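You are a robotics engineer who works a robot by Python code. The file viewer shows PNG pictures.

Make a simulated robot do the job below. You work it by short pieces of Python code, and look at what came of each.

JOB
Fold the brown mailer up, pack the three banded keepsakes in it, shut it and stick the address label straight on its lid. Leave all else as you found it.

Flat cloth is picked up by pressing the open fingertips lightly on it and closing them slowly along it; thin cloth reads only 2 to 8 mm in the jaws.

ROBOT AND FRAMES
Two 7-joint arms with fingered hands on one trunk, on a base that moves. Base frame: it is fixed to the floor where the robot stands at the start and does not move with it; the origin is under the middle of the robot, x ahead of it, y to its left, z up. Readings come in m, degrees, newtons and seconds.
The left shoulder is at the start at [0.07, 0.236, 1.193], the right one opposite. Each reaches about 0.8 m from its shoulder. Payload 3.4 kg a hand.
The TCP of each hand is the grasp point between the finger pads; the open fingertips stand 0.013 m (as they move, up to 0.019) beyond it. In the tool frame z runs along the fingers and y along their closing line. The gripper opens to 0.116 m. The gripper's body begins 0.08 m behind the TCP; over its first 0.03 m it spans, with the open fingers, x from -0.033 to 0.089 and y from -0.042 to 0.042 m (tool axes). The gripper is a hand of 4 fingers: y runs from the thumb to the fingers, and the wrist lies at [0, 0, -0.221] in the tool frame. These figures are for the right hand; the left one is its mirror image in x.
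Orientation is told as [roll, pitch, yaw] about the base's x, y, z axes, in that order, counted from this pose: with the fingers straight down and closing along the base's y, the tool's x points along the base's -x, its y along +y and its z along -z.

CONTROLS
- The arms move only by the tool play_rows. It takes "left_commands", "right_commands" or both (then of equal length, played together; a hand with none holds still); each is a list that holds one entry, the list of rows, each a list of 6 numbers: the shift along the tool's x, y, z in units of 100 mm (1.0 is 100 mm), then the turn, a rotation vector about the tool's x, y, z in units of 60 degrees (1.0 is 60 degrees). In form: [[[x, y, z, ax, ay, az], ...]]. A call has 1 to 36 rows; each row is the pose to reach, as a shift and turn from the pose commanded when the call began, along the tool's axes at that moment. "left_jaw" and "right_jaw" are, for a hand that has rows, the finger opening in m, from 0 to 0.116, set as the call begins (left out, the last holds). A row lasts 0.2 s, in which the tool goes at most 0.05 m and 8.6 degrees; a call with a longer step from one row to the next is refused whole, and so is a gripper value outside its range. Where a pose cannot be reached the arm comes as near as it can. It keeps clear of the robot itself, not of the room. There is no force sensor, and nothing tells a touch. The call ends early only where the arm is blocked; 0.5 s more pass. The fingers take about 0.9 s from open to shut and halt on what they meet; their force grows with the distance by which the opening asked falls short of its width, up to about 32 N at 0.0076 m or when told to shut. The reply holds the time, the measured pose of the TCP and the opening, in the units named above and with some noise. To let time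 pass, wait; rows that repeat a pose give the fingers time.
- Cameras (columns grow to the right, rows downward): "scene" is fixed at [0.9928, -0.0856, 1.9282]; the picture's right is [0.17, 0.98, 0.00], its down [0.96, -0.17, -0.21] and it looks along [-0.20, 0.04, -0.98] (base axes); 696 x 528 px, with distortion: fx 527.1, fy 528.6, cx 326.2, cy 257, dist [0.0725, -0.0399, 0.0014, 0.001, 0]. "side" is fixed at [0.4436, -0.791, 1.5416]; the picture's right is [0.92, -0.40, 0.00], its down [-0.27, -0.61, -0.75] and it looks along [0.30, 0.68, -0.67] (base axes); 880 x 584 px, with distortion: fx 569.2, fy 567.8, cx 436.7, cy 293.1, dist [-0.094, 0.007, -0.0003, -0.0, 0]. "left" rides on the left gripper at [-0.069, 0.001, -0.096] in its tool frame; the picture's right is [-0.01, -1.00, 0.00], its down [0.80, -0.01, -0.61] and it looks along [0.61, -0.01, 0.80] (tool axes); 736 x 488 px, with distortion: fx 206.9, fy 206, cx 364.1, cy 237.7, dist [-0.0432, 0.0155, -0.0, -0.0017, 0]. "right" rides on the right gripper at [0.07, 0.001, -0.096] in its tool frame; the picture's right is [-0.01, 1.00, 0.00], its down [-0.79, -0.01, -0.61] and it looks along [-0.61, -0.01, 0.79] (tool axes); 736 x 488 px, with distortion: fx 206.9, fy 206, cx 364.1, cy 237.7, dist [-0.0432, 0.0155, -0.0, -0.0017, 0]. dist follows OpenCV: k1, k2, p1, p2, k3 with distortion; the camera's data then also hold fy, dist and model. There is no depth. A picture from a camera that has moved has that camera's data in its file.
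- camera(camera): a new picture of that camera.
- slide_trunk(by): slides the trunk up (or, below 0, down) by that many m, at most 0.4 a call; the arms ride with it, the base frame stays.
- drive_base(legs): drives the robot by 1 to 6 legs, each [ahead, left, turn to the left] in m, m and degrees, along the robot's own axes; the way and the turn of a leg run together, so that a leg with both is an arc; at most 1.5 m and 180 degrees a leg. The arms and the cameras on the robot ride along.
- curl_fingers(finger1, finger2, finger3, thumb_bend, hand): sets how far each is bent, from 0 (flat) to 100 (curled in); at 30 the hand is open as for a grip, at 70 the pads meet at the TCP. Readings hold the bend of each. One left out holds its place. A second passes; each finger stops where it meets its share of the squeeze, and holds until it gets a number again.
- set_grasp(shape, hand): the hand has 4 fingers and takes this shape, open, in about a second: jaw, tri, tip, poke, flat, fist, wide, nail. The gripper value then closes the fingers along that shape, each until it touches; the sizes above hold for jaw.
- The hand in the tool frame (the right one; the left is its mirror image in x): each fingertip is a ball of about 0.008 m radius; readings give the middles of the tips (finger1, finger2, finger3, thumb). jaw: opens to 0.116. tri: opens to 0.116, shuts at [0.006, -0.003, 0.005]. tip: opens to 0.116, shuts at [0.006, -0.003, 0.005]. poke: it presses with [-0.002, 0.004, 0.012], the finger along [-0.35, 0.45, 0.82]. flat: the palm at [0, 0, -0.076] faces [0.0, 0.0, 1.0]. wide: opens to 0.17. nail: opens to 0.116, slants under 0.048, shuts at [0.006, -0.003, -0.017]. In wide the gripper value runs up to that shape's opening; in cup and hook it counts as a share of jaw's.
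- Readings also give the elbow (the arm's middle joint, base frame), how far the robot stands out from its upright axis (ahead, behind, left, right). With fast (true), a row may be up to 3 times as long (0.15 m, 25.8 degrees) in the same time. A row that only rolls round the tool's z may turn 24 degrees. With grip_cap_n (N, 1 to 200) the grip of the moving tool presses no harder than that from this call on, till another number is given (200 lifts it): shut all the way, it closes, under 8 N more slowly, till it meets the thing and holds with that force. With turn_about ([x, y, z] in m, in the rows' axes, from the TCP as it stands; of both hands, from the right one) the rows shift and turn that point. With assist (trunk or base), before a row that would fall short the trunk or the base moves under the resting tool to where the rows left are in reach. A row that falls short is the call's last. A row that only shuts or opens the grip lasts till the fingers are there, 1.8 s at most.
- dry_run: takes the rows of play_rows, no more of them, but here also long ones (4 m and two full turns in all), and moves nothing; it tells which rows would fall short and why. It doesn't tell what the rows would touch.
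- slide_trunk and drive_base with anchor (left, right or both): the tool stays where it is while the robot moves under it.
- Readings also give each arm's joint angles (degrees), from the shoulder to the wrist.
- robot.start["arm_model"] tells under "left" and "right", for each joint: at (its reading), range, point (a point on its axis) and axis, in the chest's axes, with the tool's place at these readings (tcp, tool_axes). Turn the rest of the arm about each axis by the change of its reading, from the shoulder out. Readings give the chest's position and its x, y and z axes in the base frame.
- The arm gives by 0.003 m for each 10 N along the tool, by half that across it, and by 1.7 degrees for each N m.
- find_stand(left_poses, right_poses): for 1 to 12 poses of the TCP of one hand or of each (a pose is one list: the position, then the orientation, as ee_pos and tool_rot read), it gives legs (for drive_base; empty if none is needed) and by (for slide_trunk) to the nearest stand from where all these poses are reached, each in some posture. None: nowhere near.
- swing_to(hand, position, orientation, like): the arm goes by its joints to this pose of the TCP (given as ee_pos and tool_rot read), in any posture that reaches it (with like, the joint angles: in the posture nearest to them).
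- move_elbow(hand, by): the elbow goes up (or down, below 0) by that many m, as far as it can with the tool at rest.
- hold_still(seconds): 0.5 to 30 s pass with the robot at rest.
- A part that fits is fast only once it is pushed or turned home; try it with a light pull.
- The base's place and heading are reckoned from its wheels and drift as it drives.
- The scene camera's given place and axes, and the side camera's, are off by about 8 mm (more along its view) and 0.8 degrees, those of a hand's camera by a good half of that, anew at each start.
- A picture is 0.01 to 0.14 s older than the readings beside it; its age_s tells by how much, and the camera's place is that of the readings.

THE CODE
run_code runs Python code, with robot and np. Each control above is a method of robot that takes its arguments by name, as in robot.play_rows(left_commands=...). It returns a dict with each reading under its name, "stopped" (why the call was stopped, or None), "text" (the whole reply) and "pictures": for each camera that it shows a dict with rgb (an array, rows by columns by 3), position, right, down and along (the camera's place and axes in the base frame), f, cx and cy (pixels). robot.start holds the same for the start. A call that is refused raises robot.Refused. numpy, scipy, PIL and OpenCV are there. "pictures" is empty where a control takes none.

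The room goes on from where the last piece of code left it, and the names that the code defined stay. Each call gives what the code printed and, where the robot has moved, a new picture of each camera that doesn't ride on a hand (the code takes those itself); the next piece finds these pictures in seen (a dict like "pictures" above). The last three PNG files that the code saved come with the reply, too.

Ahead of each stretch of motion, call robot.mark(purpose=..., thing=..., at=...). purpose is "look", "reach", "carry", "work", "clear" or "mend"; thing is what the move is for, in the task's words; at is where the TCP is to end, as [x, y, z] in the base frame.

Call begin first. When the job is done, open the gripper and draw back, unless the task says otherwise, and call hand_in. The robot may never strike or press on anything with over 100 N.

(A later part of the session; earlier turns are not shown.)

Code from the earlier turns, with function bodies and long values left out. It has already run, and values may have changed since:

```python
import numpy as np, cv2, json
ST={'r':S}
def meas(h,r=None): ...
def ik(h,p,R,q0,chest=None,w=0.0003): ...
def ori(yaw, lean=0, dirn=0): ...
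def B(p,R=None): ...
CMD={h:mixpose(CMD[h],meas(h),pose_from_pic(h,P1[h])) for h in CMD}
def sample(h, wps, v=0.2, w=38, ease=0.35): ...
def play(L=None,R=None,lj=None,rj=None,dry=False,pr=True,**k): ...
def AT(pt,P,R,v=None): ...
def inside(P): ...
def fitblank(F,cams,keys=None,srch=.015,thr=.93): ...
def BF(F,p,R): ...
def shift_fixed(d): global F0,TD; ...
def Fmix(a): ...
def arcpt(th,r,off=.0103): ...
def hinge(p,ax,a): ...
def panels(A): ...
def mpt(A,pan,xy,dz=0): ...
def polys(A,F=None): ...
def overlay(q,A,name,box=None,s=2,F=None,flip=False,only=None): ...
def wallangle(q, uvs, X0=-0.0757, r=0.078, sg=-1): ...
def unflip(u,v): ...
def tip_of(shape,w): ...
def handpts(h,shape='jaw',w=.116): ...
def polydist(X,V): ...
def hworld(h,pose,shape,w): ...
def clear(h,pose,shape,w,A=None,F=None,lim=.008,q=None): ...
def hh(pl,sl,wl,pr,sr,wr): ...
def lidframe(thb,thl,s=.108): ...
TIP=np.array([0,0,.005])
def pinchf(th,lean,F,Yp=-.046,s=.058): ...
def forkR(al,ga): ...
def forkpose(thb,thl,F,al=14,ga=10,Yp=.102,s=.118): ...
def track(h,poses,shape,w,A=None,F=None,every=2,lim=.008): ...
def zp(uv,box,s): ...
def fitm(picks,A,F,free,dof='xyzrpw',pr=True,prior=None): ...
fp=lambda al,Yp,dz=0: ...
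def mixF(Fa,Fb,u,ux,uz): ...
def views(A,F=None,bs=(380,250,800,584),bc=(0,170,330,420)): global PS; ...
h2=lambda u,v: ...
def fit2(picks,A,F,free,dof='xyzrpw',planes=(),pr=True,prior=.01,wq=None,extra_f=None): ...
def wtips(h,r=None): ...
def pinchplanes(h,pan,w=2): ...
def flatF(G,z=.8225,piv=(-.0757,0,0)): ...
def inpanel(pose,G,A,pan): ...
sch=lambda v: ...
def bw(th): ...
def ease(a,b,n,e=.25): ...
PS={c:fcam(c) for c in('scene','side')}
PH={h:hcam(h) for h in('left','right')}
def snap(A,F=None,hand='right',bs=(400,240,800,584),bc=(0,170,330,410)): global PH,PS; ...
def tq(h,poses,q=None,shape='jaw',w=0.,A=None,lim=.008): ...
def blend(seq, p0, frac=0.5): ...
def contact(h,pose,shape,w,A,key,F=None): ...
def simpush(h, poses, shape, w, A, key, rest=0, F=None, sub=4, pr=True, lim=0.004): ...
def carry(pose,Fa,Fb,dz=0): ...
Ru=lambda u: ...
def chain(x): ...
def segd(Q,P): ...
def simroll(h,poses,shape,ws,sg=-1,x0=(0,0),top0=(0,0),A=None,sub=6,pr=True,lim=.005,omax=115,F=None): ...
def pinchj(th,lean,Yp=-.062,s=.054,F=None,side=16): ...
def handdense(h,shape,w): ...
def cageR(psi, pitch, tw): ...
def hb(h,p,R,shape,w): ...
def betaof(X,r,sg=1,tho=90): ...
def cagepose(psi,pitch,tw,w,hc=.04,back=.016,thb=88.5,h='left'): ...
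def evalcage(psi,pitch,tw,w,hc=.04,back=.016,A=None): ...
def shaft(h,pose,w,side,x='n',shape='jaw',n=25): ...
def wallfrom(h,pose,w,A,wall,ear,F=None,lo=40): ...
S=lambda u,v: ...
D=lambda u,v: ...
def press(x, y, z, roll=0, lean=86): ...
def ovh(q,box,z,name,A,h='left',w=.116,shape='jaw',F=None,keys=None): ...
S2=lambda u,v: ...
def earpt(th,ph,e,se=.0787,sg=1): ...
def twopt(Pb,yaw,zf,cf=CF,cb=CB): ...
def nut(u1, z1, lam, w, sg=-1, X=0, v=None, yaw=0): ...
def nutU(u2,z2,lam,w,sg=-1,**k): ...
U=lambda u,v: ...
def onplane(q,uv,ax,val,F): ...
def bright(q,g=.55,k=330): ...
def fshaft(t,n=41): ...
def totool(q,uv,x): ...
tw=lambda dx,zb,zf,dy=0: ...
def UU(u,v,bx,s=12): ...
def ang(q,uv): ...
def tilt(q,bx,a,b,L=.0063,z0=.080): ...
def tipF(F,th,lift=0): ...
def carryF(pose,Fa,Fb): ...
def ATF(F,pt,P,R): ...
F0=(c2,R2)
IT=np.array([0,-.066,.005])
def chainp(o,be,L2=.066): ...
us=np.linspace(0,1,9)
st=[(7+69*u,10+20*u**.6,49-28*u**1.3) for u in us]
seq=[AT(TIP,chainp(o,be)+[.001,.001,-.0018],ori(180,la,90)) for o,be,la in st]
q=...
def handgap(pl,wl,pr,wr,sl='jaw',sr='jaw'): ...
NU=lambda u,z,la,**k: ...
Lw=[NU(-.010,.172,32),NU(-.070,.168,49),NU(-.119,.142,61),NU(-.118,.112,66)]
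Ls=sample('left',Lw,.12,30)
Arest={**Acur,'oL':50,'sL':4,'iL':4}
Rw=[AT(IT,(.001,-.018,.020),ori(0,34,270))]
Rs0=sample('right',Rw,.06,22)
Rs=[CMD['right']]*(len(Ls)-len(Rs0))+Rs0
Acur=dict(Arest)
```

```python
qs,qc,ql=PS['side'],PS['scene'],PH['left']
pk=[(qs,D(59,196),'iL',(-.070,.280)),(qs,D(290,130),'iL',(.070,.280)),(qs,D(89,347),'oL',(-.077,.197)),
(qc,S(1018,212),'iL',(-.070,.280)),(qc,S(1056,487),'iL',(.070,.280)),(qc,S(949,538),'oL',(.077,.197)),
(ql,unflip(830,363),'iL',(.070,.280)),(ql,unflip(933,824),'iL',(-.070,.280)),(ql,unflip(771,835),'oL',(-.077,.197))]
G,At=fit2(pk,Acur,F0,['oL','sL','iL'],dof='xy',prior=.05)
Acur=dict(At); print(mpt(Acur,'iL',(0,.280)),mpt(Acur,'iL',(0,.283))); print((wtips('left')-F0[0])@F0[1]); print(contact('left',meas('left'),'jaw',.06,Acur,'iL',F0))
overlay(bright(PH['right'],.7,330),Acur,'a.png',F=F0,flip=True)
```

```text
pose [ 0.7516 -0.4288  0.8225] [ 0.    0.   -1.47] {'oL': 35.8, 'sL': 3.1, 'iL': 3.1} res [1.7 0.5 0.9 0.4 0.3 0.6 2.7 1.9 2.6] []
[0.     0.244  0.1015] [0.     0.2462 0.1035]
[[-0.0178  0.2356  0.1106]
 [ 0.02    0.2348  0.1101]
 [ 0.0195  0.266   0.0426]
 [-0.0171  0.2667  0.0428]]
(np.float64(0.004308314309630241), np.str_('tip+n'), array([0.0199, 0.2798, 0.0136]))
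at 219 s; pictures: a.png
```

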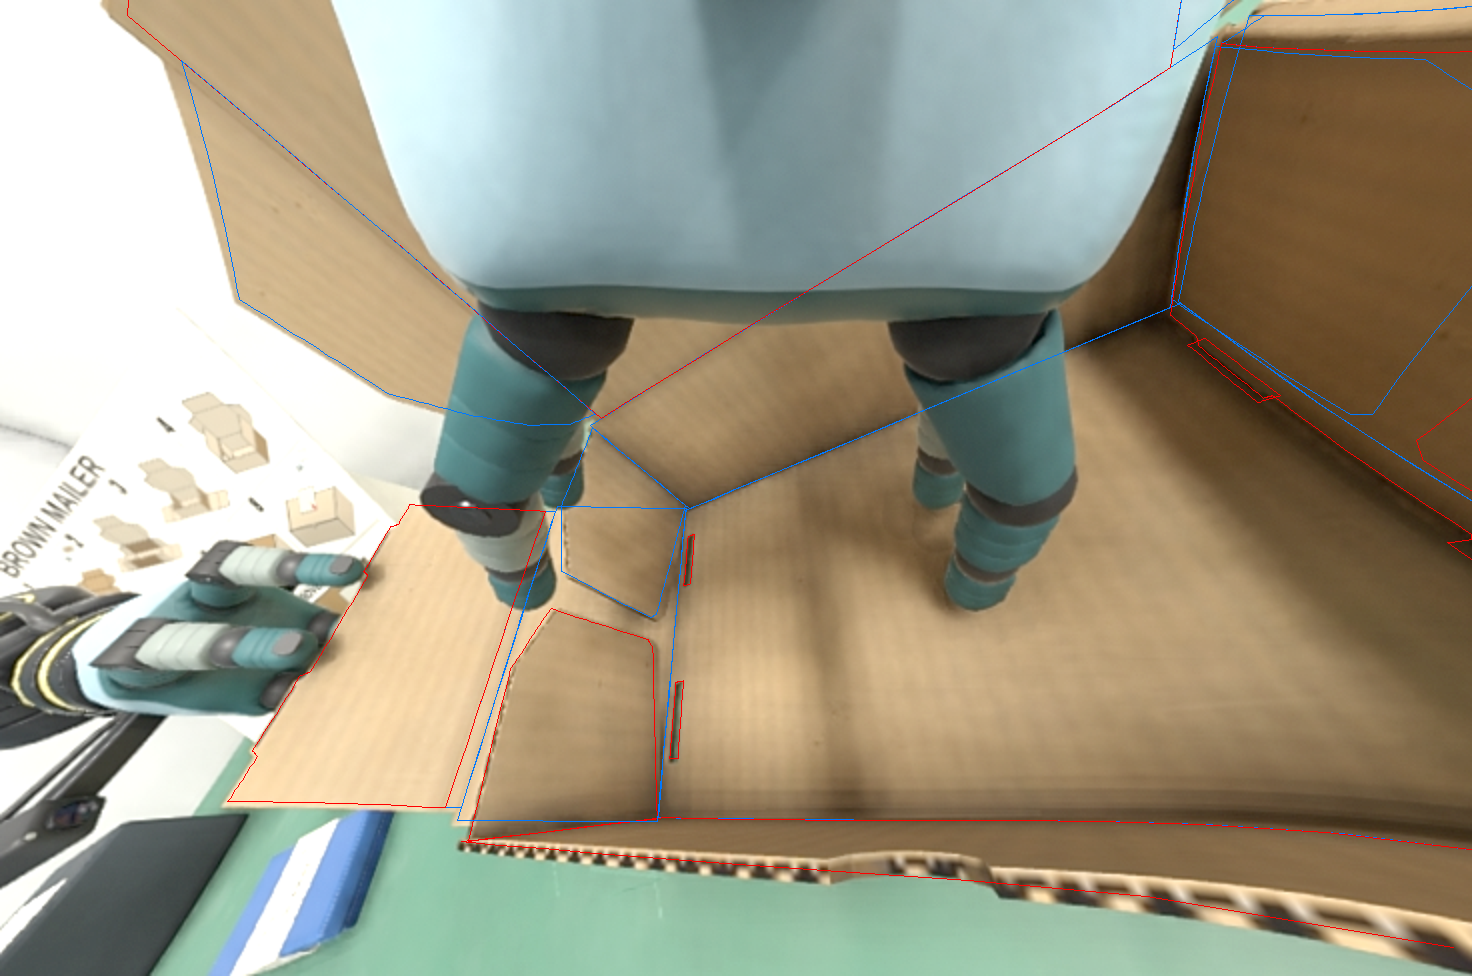

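```python
NU=lambda u,z,la,v=None:nutU(u-.0012,z-.0015,la,.06,sg=1,X=0,v=v)
NO=lambda u,z,la,v=None:nut(u-.0012,z-.0015,la,.06,sg=1,X=0,v=v)
Lw=[NU(-.138,.113,65,.06),NU(-.146,.099,64,.06),NU(-.139,.088,64,.06),NU(-.122,.088,64,.06),NU(-.100,.096,65,.08),NU(-.073,.108,66,.09),NU(-.035,.121,67,.09),NU(.004,.122,64,.08),NO(-.0090,.055,54,.06),NO(-.0082,.054,40),NO(-.0080,.053,30),NO(-.0082,.050,18),NO(-.0085,.043,7)]
Ls=sample('left',Lw,.05,22); print(len(Ls))
sh=lambda p:(p[0]+F0[1]@[0,-.0012,.0015],p[1])
out=simroll('left',[sh(p) for p in Ls],'jaw',.06,sg=1,x0=(36,6),top0=(72,12),A={**Acur,'fL':90,'bL':90},omax=91)
Rw=[AT(TIP,(.001,.0,.035),ori(0,27,270)),AT(TIP,(.001,-.024,.018),ori(0,22,270)),AT(TIP,(.001,-.025,.0075),ori(0,22,270))+(.04,)]
Rs=sample('right',Rw,.09,22); print(len(Rs))
track('right',Rs,'jaw',0.,Acur,F0,every=2,lim=.015)
print([handgap(a,.06,Rs[-1],0.) for a in Ls[-5:]])
play(Ls,Rs,dry=True)
```

```text
29
0 [0.001 0.258 0.079] w0.060 o,beta [36.  6.] [] []
1 [0.    0.268 0.08 ] w0.060 o,beta [36.  6.] [] []
2 [-0.     0.279  0.079] w0.060 o,beta [36.  6.] [] []
3 [-0.     0.285  0.069] w0.060 o,beta [36.  6.] [] []
4 [-0.     0.282  0.058] w0.060 o,beta [36.  6.] [] []
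5 [0.    0.271 0.056] w0.060 o,beta [36.  6.] [] []
6 [0.    0.258 0.056] w0.060 o,beta [38.  7.] ['i:mid+n r80 0.0'] []
7 [0.    0.244 0.062] w0.060 o,beta [42. 10.] ['i:tip+n r57 0.0'] []
8 [-0.     0.228  0.068] w0.060 o,beta [47. 15.] ['i:tip+n r51 0.0'] []
9 [0.    0.212 0.075] w0.060 o,beta [51. 23.] ['i:tip+n r47 -0.0'] []
10 [-0.     0.195  0.082] w0.060 o,beta [56. 31.] ['i:tip+c r46 -0.0'] []
11 [0.    0.178 0.087] w0.060 o,beta [60. 40.] ['i:tip+n r47 -0.0'] []
12 [-0.     0.162  0.089] w0.060 o,beta [64. 50.] ['i:tip+n r47 0.0'] []
13 [-0.     0.147  0.09 ] w0.060 o,beta [65. 64.] ['i:tip+c r52 0.0'] []
14 [-0.     0.132  0.09 ] w0.060 o,beta [73. 63.] ['o:tip-c r61 0.0', 'i:tip+n r51 0.0'] []
15 [-0.    0.12  0.09] w0.060 o,beta [82. 59.] ['o:tip-n r58 0.0', 'i:tip+c r48 -0.0'] []
16 [0.    0.11  0.089] w0.060 o,beta [90. 55.] ['o:tip-c r57 0.0', 'i:tip+n r47 -0.0'] ['fL:tip-c 4', 'bL:tip-n 4']
17 [-0.     0.106  0.088] w0.060 o,beta [91. 59.] ['o:tip-n r57 -0.2', 'i:tip+c r47 -0.7'] ['fL:tip-c 2', 'bL:tip-n 2']
18 [-0.     0.103  0.086] w0.060 o,beta [91. 59.] ['o:tip-n r57 -0.3', 'i:tip+c r48 -6.6'] ['fL:tip-c 2', 'bL:tip-n 2']
19 [-0.     0.101  0.083] w0.060 o,beta [91. 59.] ['o:tip-n r56 -0.1', 'i:tip+c r49 -6.0'] ['fL:tip-c 2', 'bL:tip-n 2']
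20 [0.    0.099 0.081] w0.060 o,beta [91. 59.] ['o:tip-n r56 -0.2', 'i:mid+c r52 -8.8'] ['fL:tip-c 2', 'bL:tip-n 2']
21 [-0.     0.097  0.079] w0.060 o,beta [91. 59.] ['o:tip-n r55 -0.3', 'i:mid+c r55 -10.0'] ['fL:tip-c 2', 'bL:tip-n 2']
22 [0.    0.095 0.076] w0.060 o,beta [91. 59.] ['o:tip-c r55 -0.3', 'i:mid+c r59 -9.6'] ['fL:tip-c 2', 'bL:tip-n 2']
23 [-0.     0.094  0.072] w0.060 o,beta [91. 59.] ['o:tip-n r54 -0.3', 'i:mid+n r63 -9.9'] ['fL:tip-c 2', 'bL:tip-n 2']
24 [-0.     0.092  0.069] w0.060 o,beta [91. 59.] ['o:tip-c r53 -0.2', 'i:mid+n r68 -11.1'] ['fL:tip-c 2', 'bL:tip-n 2']
25 [0.    0.091 0.064] w0.060 o,beta [91. 59.] ['o:tip-n r51 -0.1', 'i:mid+c r73 -13.1'] ['fL:tip-c 2', 'bL:tip-n 2']
26 [-0.     0.09   0.059] w0.060 o,beta [91. 59.] ['o:tip-c r49 -0.0', 'i:prox+n r70 -13.6'] ['fL:tip-c 2', 'bL:tip-n 2']
27 [-0.     0.09   0.054] w0.060 o,beta [91. 59.] ['o:tip-c r46 0.0', 'i:prox+n r67 -11.8'] ['fL:tip-c 2', 'bL:tip-n 2']
28 [-0.     0.089  0.053] w0.060 o,beta [91. 59.] ['o:tip-n r45 0.0', 'i:prox+c r67 -14.7'] ['fL:tip-c 3', 'bL:tip-n 3']
8
  r 0 [  88.   26. -110.   91.  -69.   42.  136.] 0.0 0.0 []
  r 2 [  89.   26. -112.   92.  -71.   44.  137.] 0.0 0.0 []
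  r 4 [  90.   27. -115.   92.  -73.   46.  138.] 0.0 0.0 ['base:tip-c 12']
  r 6 [  89.   26. -116.   90.  -75.   45.  138.] 0.0 0.0 ['table:tip-c 1', 'base:tip-c -3', 'f:cam 11', 'sR:palm 12', 'iR:palm 12']
  r 7 [  89.   26. -117.   90.  -75.   45.  138.] 0.0 0.0 ['table:tip-c -1', 'base:tip-c -4', 'f:cam 9', 'sR:palm 11', 'iR:palm 11']
[(44, np.str_('tip+n'), np.str_('mid+n')), (41, np.str_('tip+c'), np.str_('mid+c')), (38, np.str_('mid+n'), np.str_('mid+n')), (34, np.str_('mid+c'), np.str_('mid+c')), (33, np.str_('mid+n'), np.str_('mid+n'))]
29 rows: every row is in reach
left fingertips at the last pose, as now bent (base frame): [[0.736, -0.374, 0.875], [0.774, -0.375, 0.875], [0.776, -0.301, 0.865], [0.739, -0.3, 0.866]]
right fingertips at the last pose, as now bent (base frame): [[0.735, -0.391, 0.854], [0.773, -0.391, 0.853], [0.77, -0.514, 0.804], [0.732, -0.513, 0.805]]
at 219 s; pictures: scene, side
```

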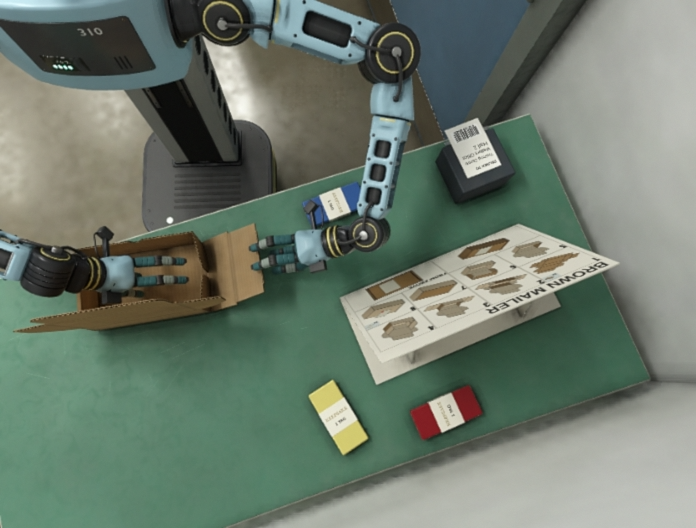

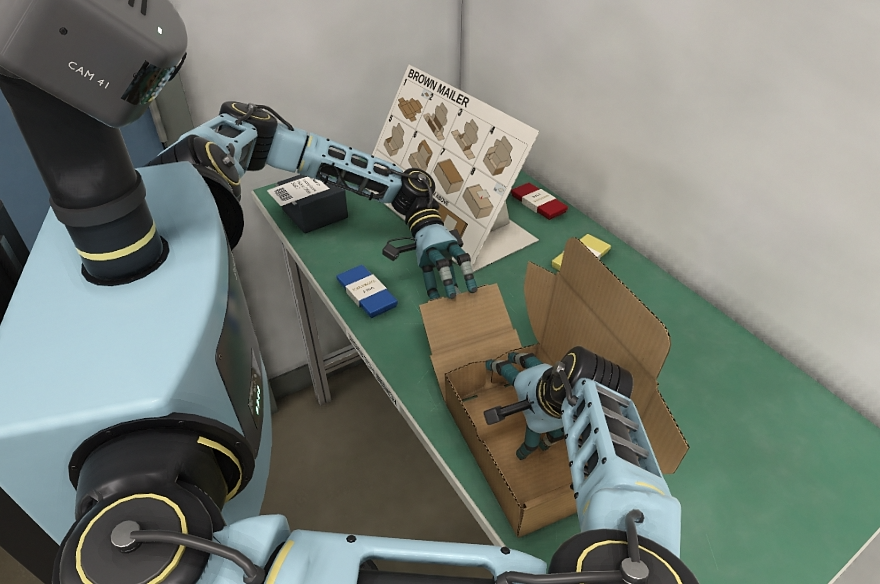

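```python
robot.mark(purpose='work',thing='left side wall of the mailer',at=list(map(float,Lw[-1][0])))
play([CMD['left']]+Ls,Rs,rj=0.0)
print(ST['r']['right_bend'],(wtips('right')-F0[0])@F0[1]); print(ST['r']['left_bend'],(wtips('left')-F0[0])@F0[1])
Acur.update(fL=90,bL=90,oL=90,sL=62,iL=62)
snap(Acur,F0,'left')
```

```text
left B [0.0004 0.0896 0.0556] err mm [ 0.4 -1.   4.5] rot [-0.2 -0.2  0.5] open 0.0605 q [  71.   40.  -85.  106. -104.   80.  163.]
right B [ 0.0001 -0.0276  0.0124] err mm [-0.9 -0.7  0.3] rot [-0.  -0.1 -0.1] open 0.0 q [  90.   26. -118.   92.  -74.   44.  139.]
t 225.6 stopped None
[70.0, 70.0, 73.0, 70.0] [[-0.0183 -0.0186  0.0093]
 [ 0.0195 -0.0186  0.0114]
 [ 0.0192 -0.0286  0.0087]
 [-0.0179 -0.028   0.0092]]
[49.0, 49.0, 49.0, 49.0] [[-0.0184  0.0504  0.0553]
 [ 0.0203  0.0522  0.0558]
 [ 0.0188  0.1265  0.0465]
 [-0.0177  0.1266  0.0457]]
at 226 s; pictures: scene, side, b.png, a.png, c.png
```

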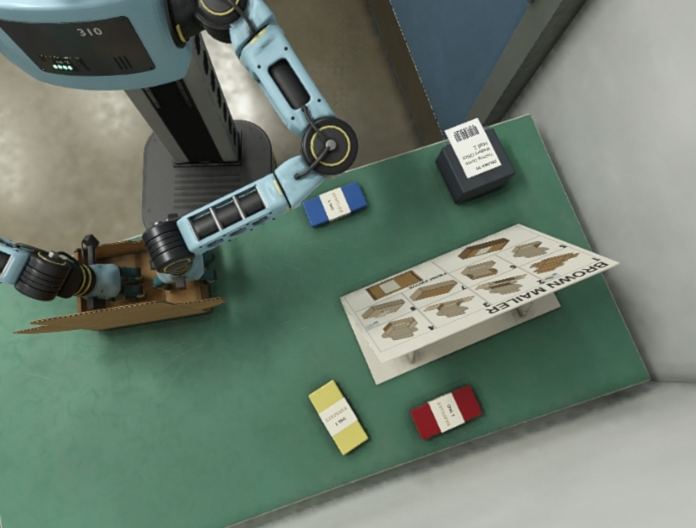

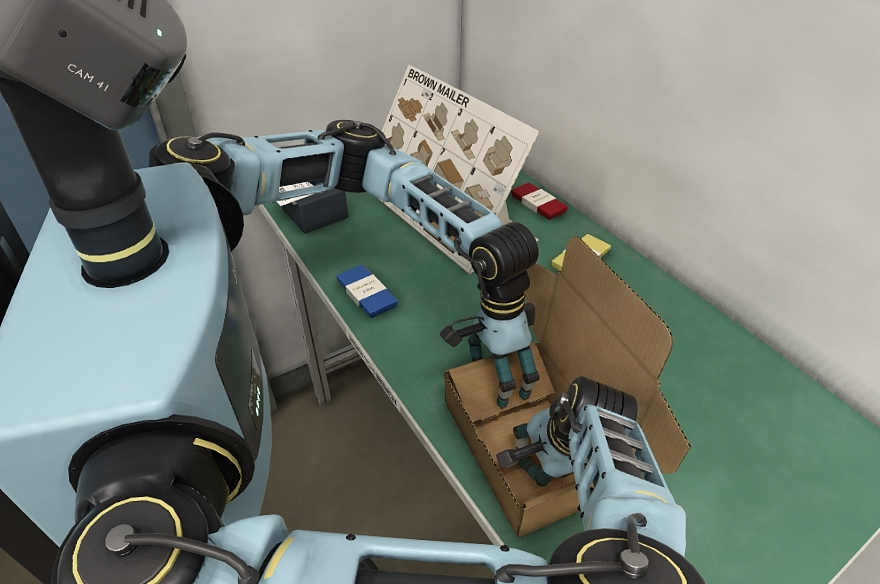

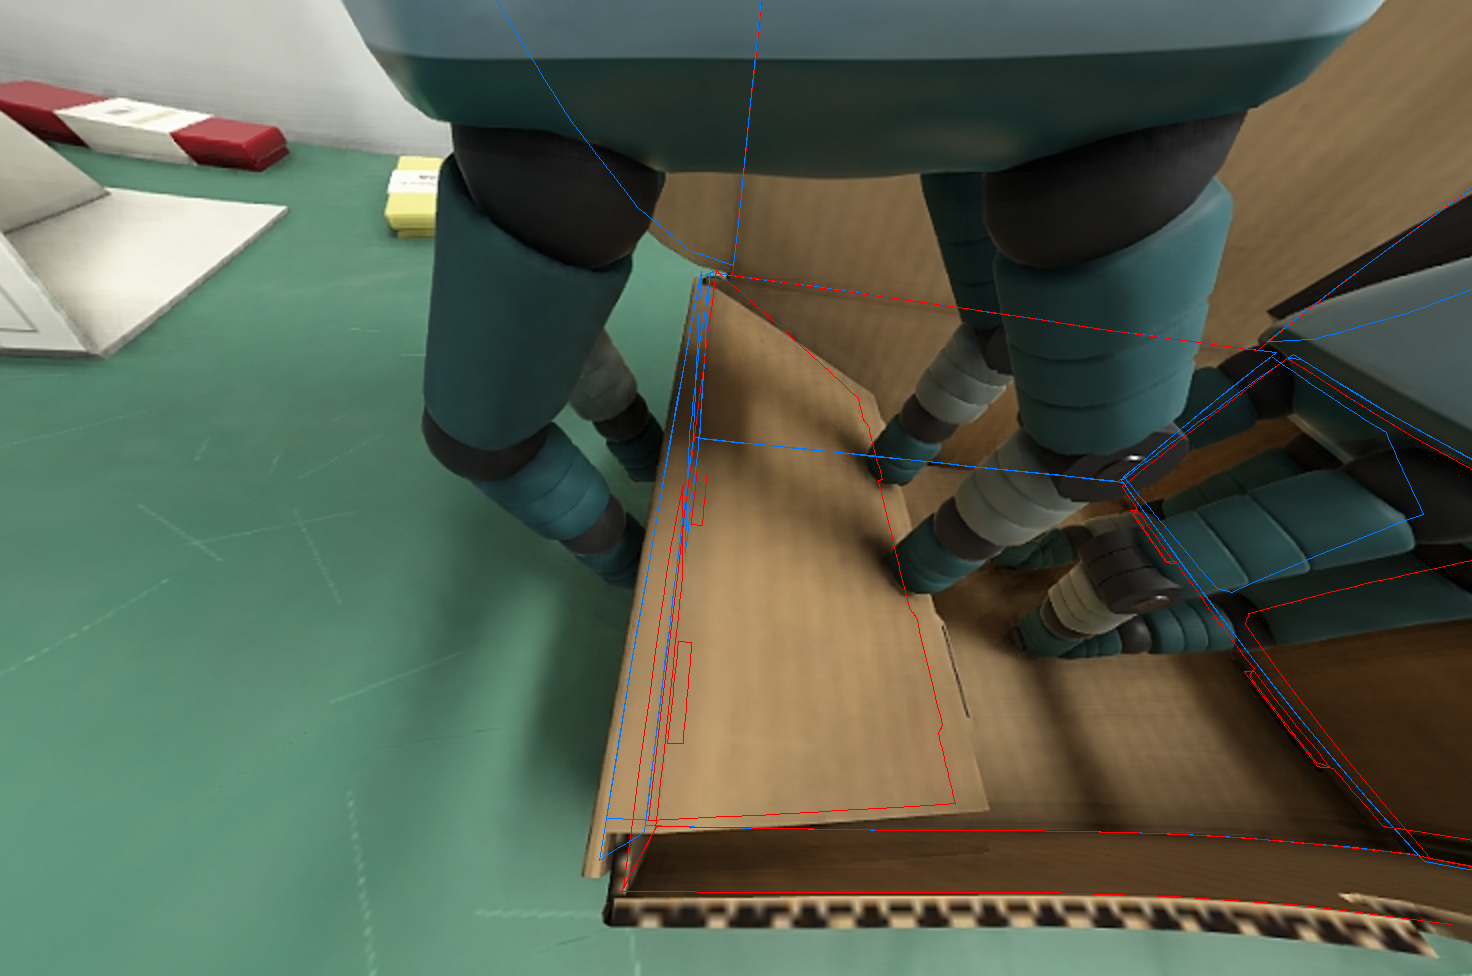

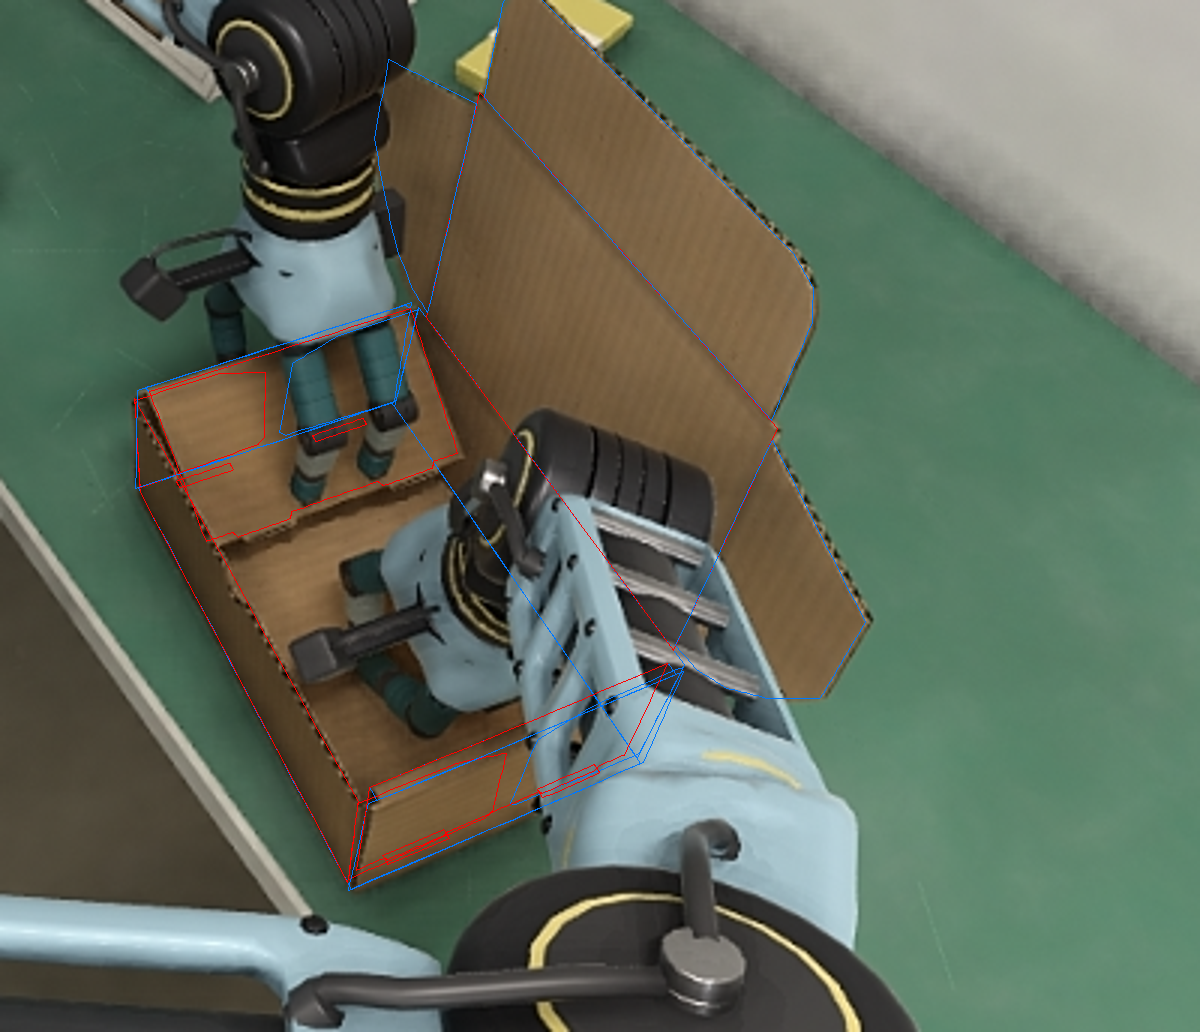

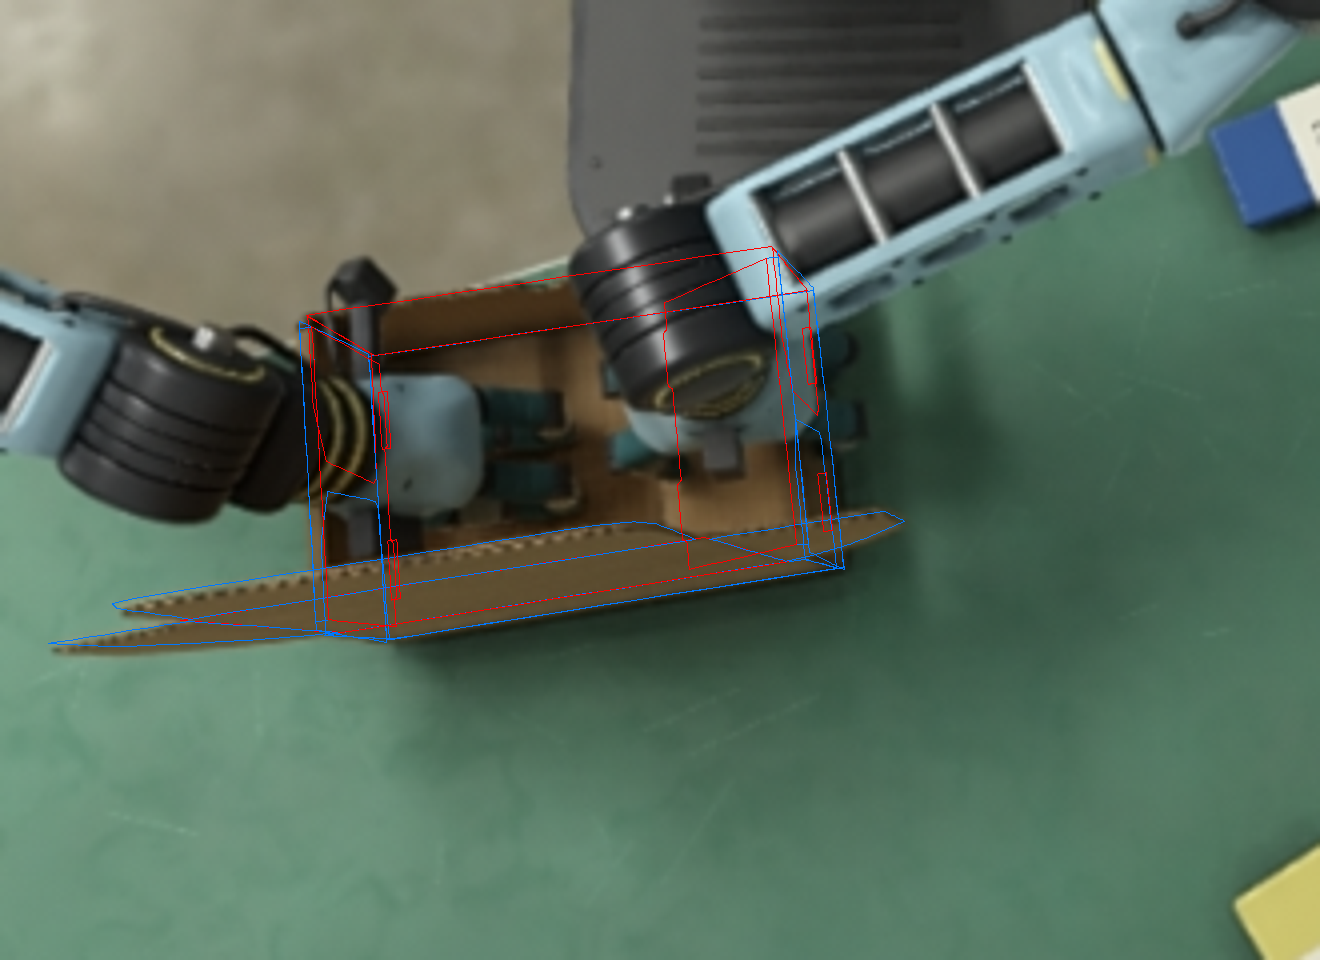

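```python
Lw=[AT(TIP,(0,.097,.0225),ori(180,9,90))]
Ls=sample('left',Lw,.06,20,ease=.15); print(len(Ls))
robot.mark(purpose='work',thing='left side wall of the mailer',at=list(map(float,Lw[-1][0])))
play(Ls,lj=0.0,grip_cap_n=12)
print(ST['r']['right_bend'],(wtips('right')-F0[0])@F0[1]); print(ST['r']['left_bend'],(wtips('left')-F0[0])@F0[1],ST['r']['left_fingertips'])
Acur.update(sL=85,iL=95)
yc=((wtips('left')-F0[0])@F0[1])[:,1].mean(); Ft=(B((0,yc-.115,0)),F0[1]); print(yc)
snap(Acur,Ft,'left')
```

```text
3
left B [-0.0007  0.0997  0.0306] err mm [-0.7  1.9  3.2] rot [ 0.3 -0.3  0.3] open 0.0322 q [  68.   43.  -86.  106. -106.   76.  161.]
right B [-0.0001 -0.0271  0.0124] err mm [-1.1 -0.2  0.3] rot [-0.  -0.1 -0. ] open 0.0 q [  90.   26. -118.   92.  -74.   44.  139.]
t 226.9 stopped None
[70.0, 70.0, 73.0, 70.0] [[-0.0185 -0.0181  0.0093]
 [ 0.0193 -0.0181  0.0114]
 [ 0.019  -0.0281  0.0087]
 [-0.0196 -0.0273  0.0086]]
[64.0, 64.0, 62.0, 59.0] [[-0.0199  0.0817  0.0315]
 [ 0.0182  0.0813  0.0313]
 [ 0.0188  0.1189  0.0253]
 [-0.0191  0.1186  0.0253]] [[-0.0193, 0.0179, 0.0017], [0.0188, 0.0184, 0.0022], [0.0195, -0.0197, 0.0025], [-0.0184, -0.0196, 0.0023]]
0.10012097810262423
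at 227 s; pictures: scene, side, b.png, a.png, c.png
```

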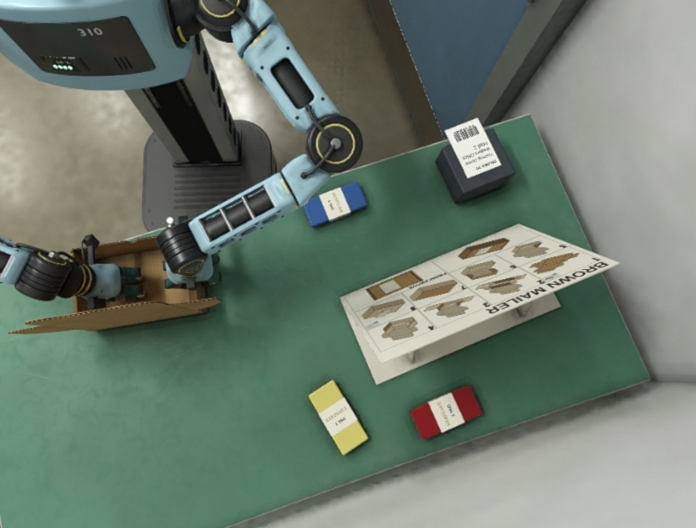

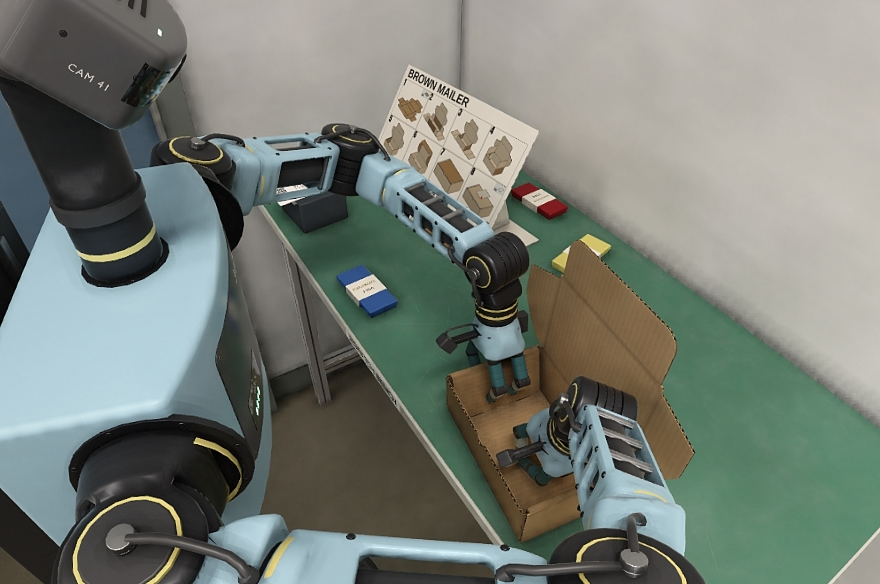

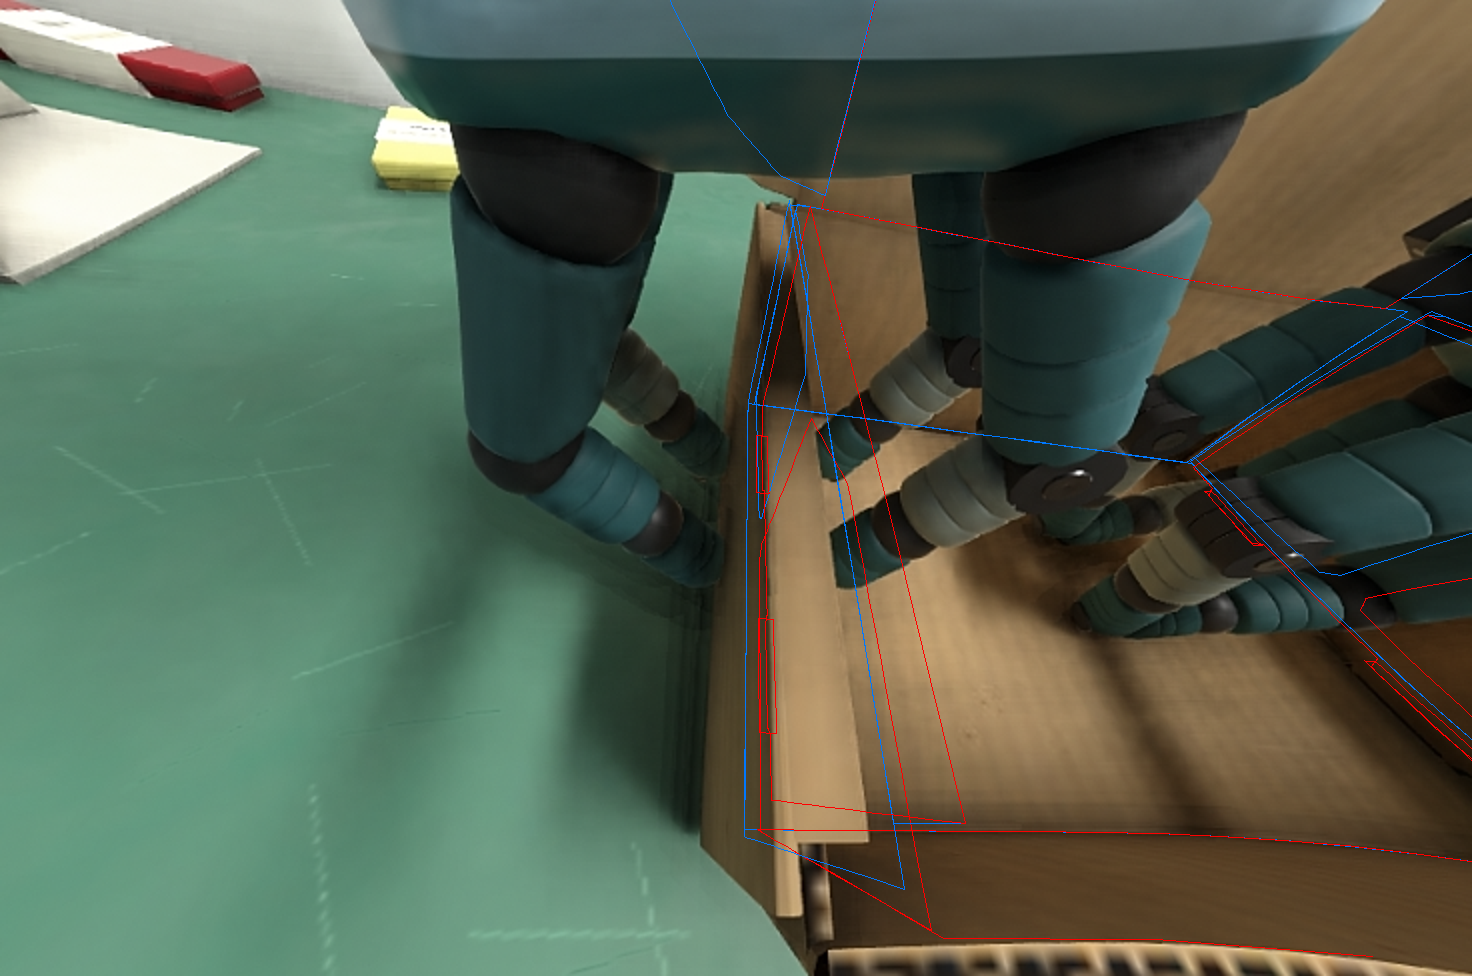

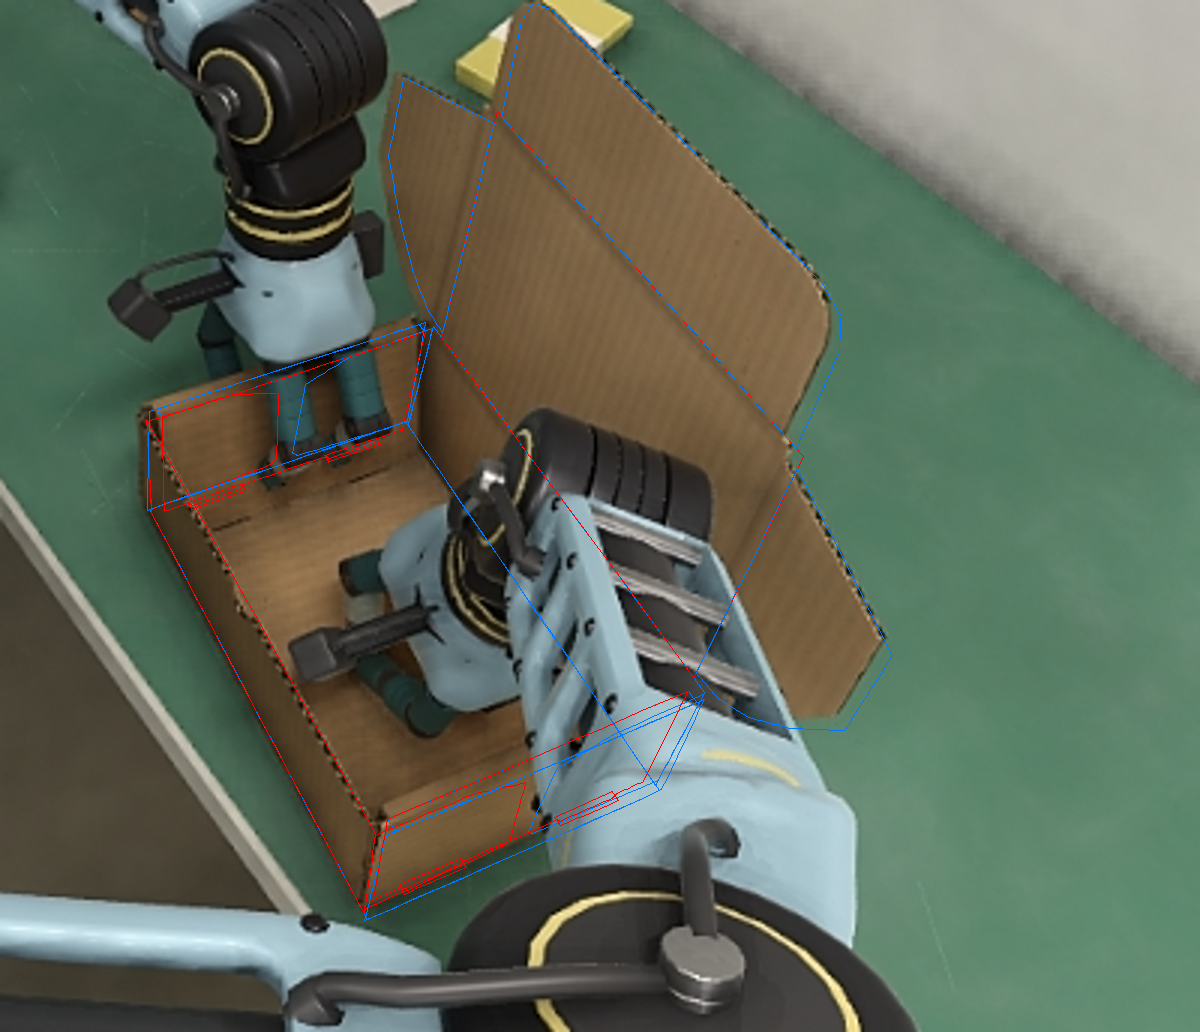

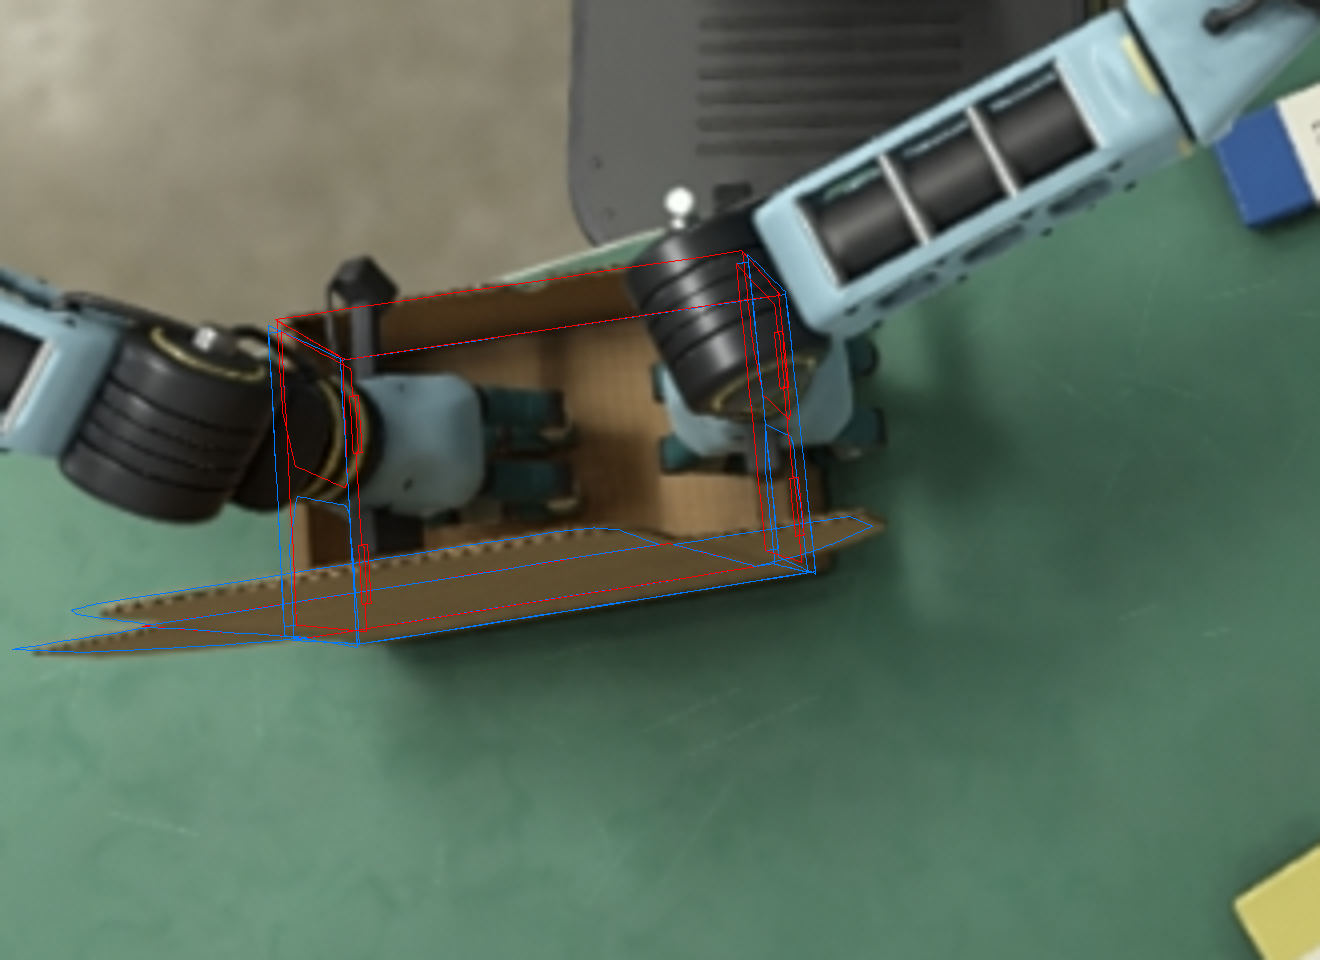

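```python
Lw=[AT(TIP,(0,.102,.0255),ori(180,9,90))]
Ls=sample('left',Lw,.03,20,ease=.15); print(len(Ls))
robot.mark(purpose='work',thing='left side wall of the mailer',at=list(map(float,Lw[-1][0])))
play(Ls+[Ls[-1]],lj=0.0,grip_cap_n=30)
print(ST['r']['right_bend'],(wtips('right')-F0[0])@F0[1]); print(ST['r']['left_bend'],(wtips('left')-F0[0])@F0[1],ST['r']['left_fingertips'])
yc=((wtips('left')-F0[0])@F0[1])[:,1].mean(); Ft=(B((0,yc-.115,0)),F0[1]); print(yc)
snap(Acur,Ft,'left')
overlay(bright(PH['right'],.6,330),Acur,'c.png',F=Ft,flip=True,only=['none'])
```

```text
2
left B [-0.0023  0.104   0.0317] err mm [-2.3  1.2  1.3] rot [ 0.1 -0.2  0.4] open 0.022 q [  68.   44.  -85.  107. -106.   76.  160.]
right B [ 0.0006 -0.0277  0.014 ] err mm [-0.4 -0.8  1.9] rot [-0.  -0.1 -0. ] open 0.0 q [  91.   26. -118.   92.  -74.   44.  139.]
t 228.2 stopped None
[70.0, 70.0, 73.0, 70.0] [[-0.0178 -0.0187  0.0109]
 [ 0.02   -0.0187  0.013 ]
 [ 0.0197 -0.0287  0.0103]
 [-0.0189 -0.0279  0.0102]]
[71.0, 71.0, 68.0, 63.0] [[-0.0212  0.0959  0.0328]
 [ 0.0169  0.096   0.0329]
 [ 0.0165  0.1153  0.0278]
 [-0.0209  0.1156  0.0284]] [[-0.019, 0.008, 0.0001], [0.0191, 0.0082, 0.0001], [0.0188, -0.0117, 0.0022], [-0.0186, -0.0121, 0.0014]]
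0.10569863729589293
at 229 s; pictures: scene, side, b.png, a.png, c.png
```

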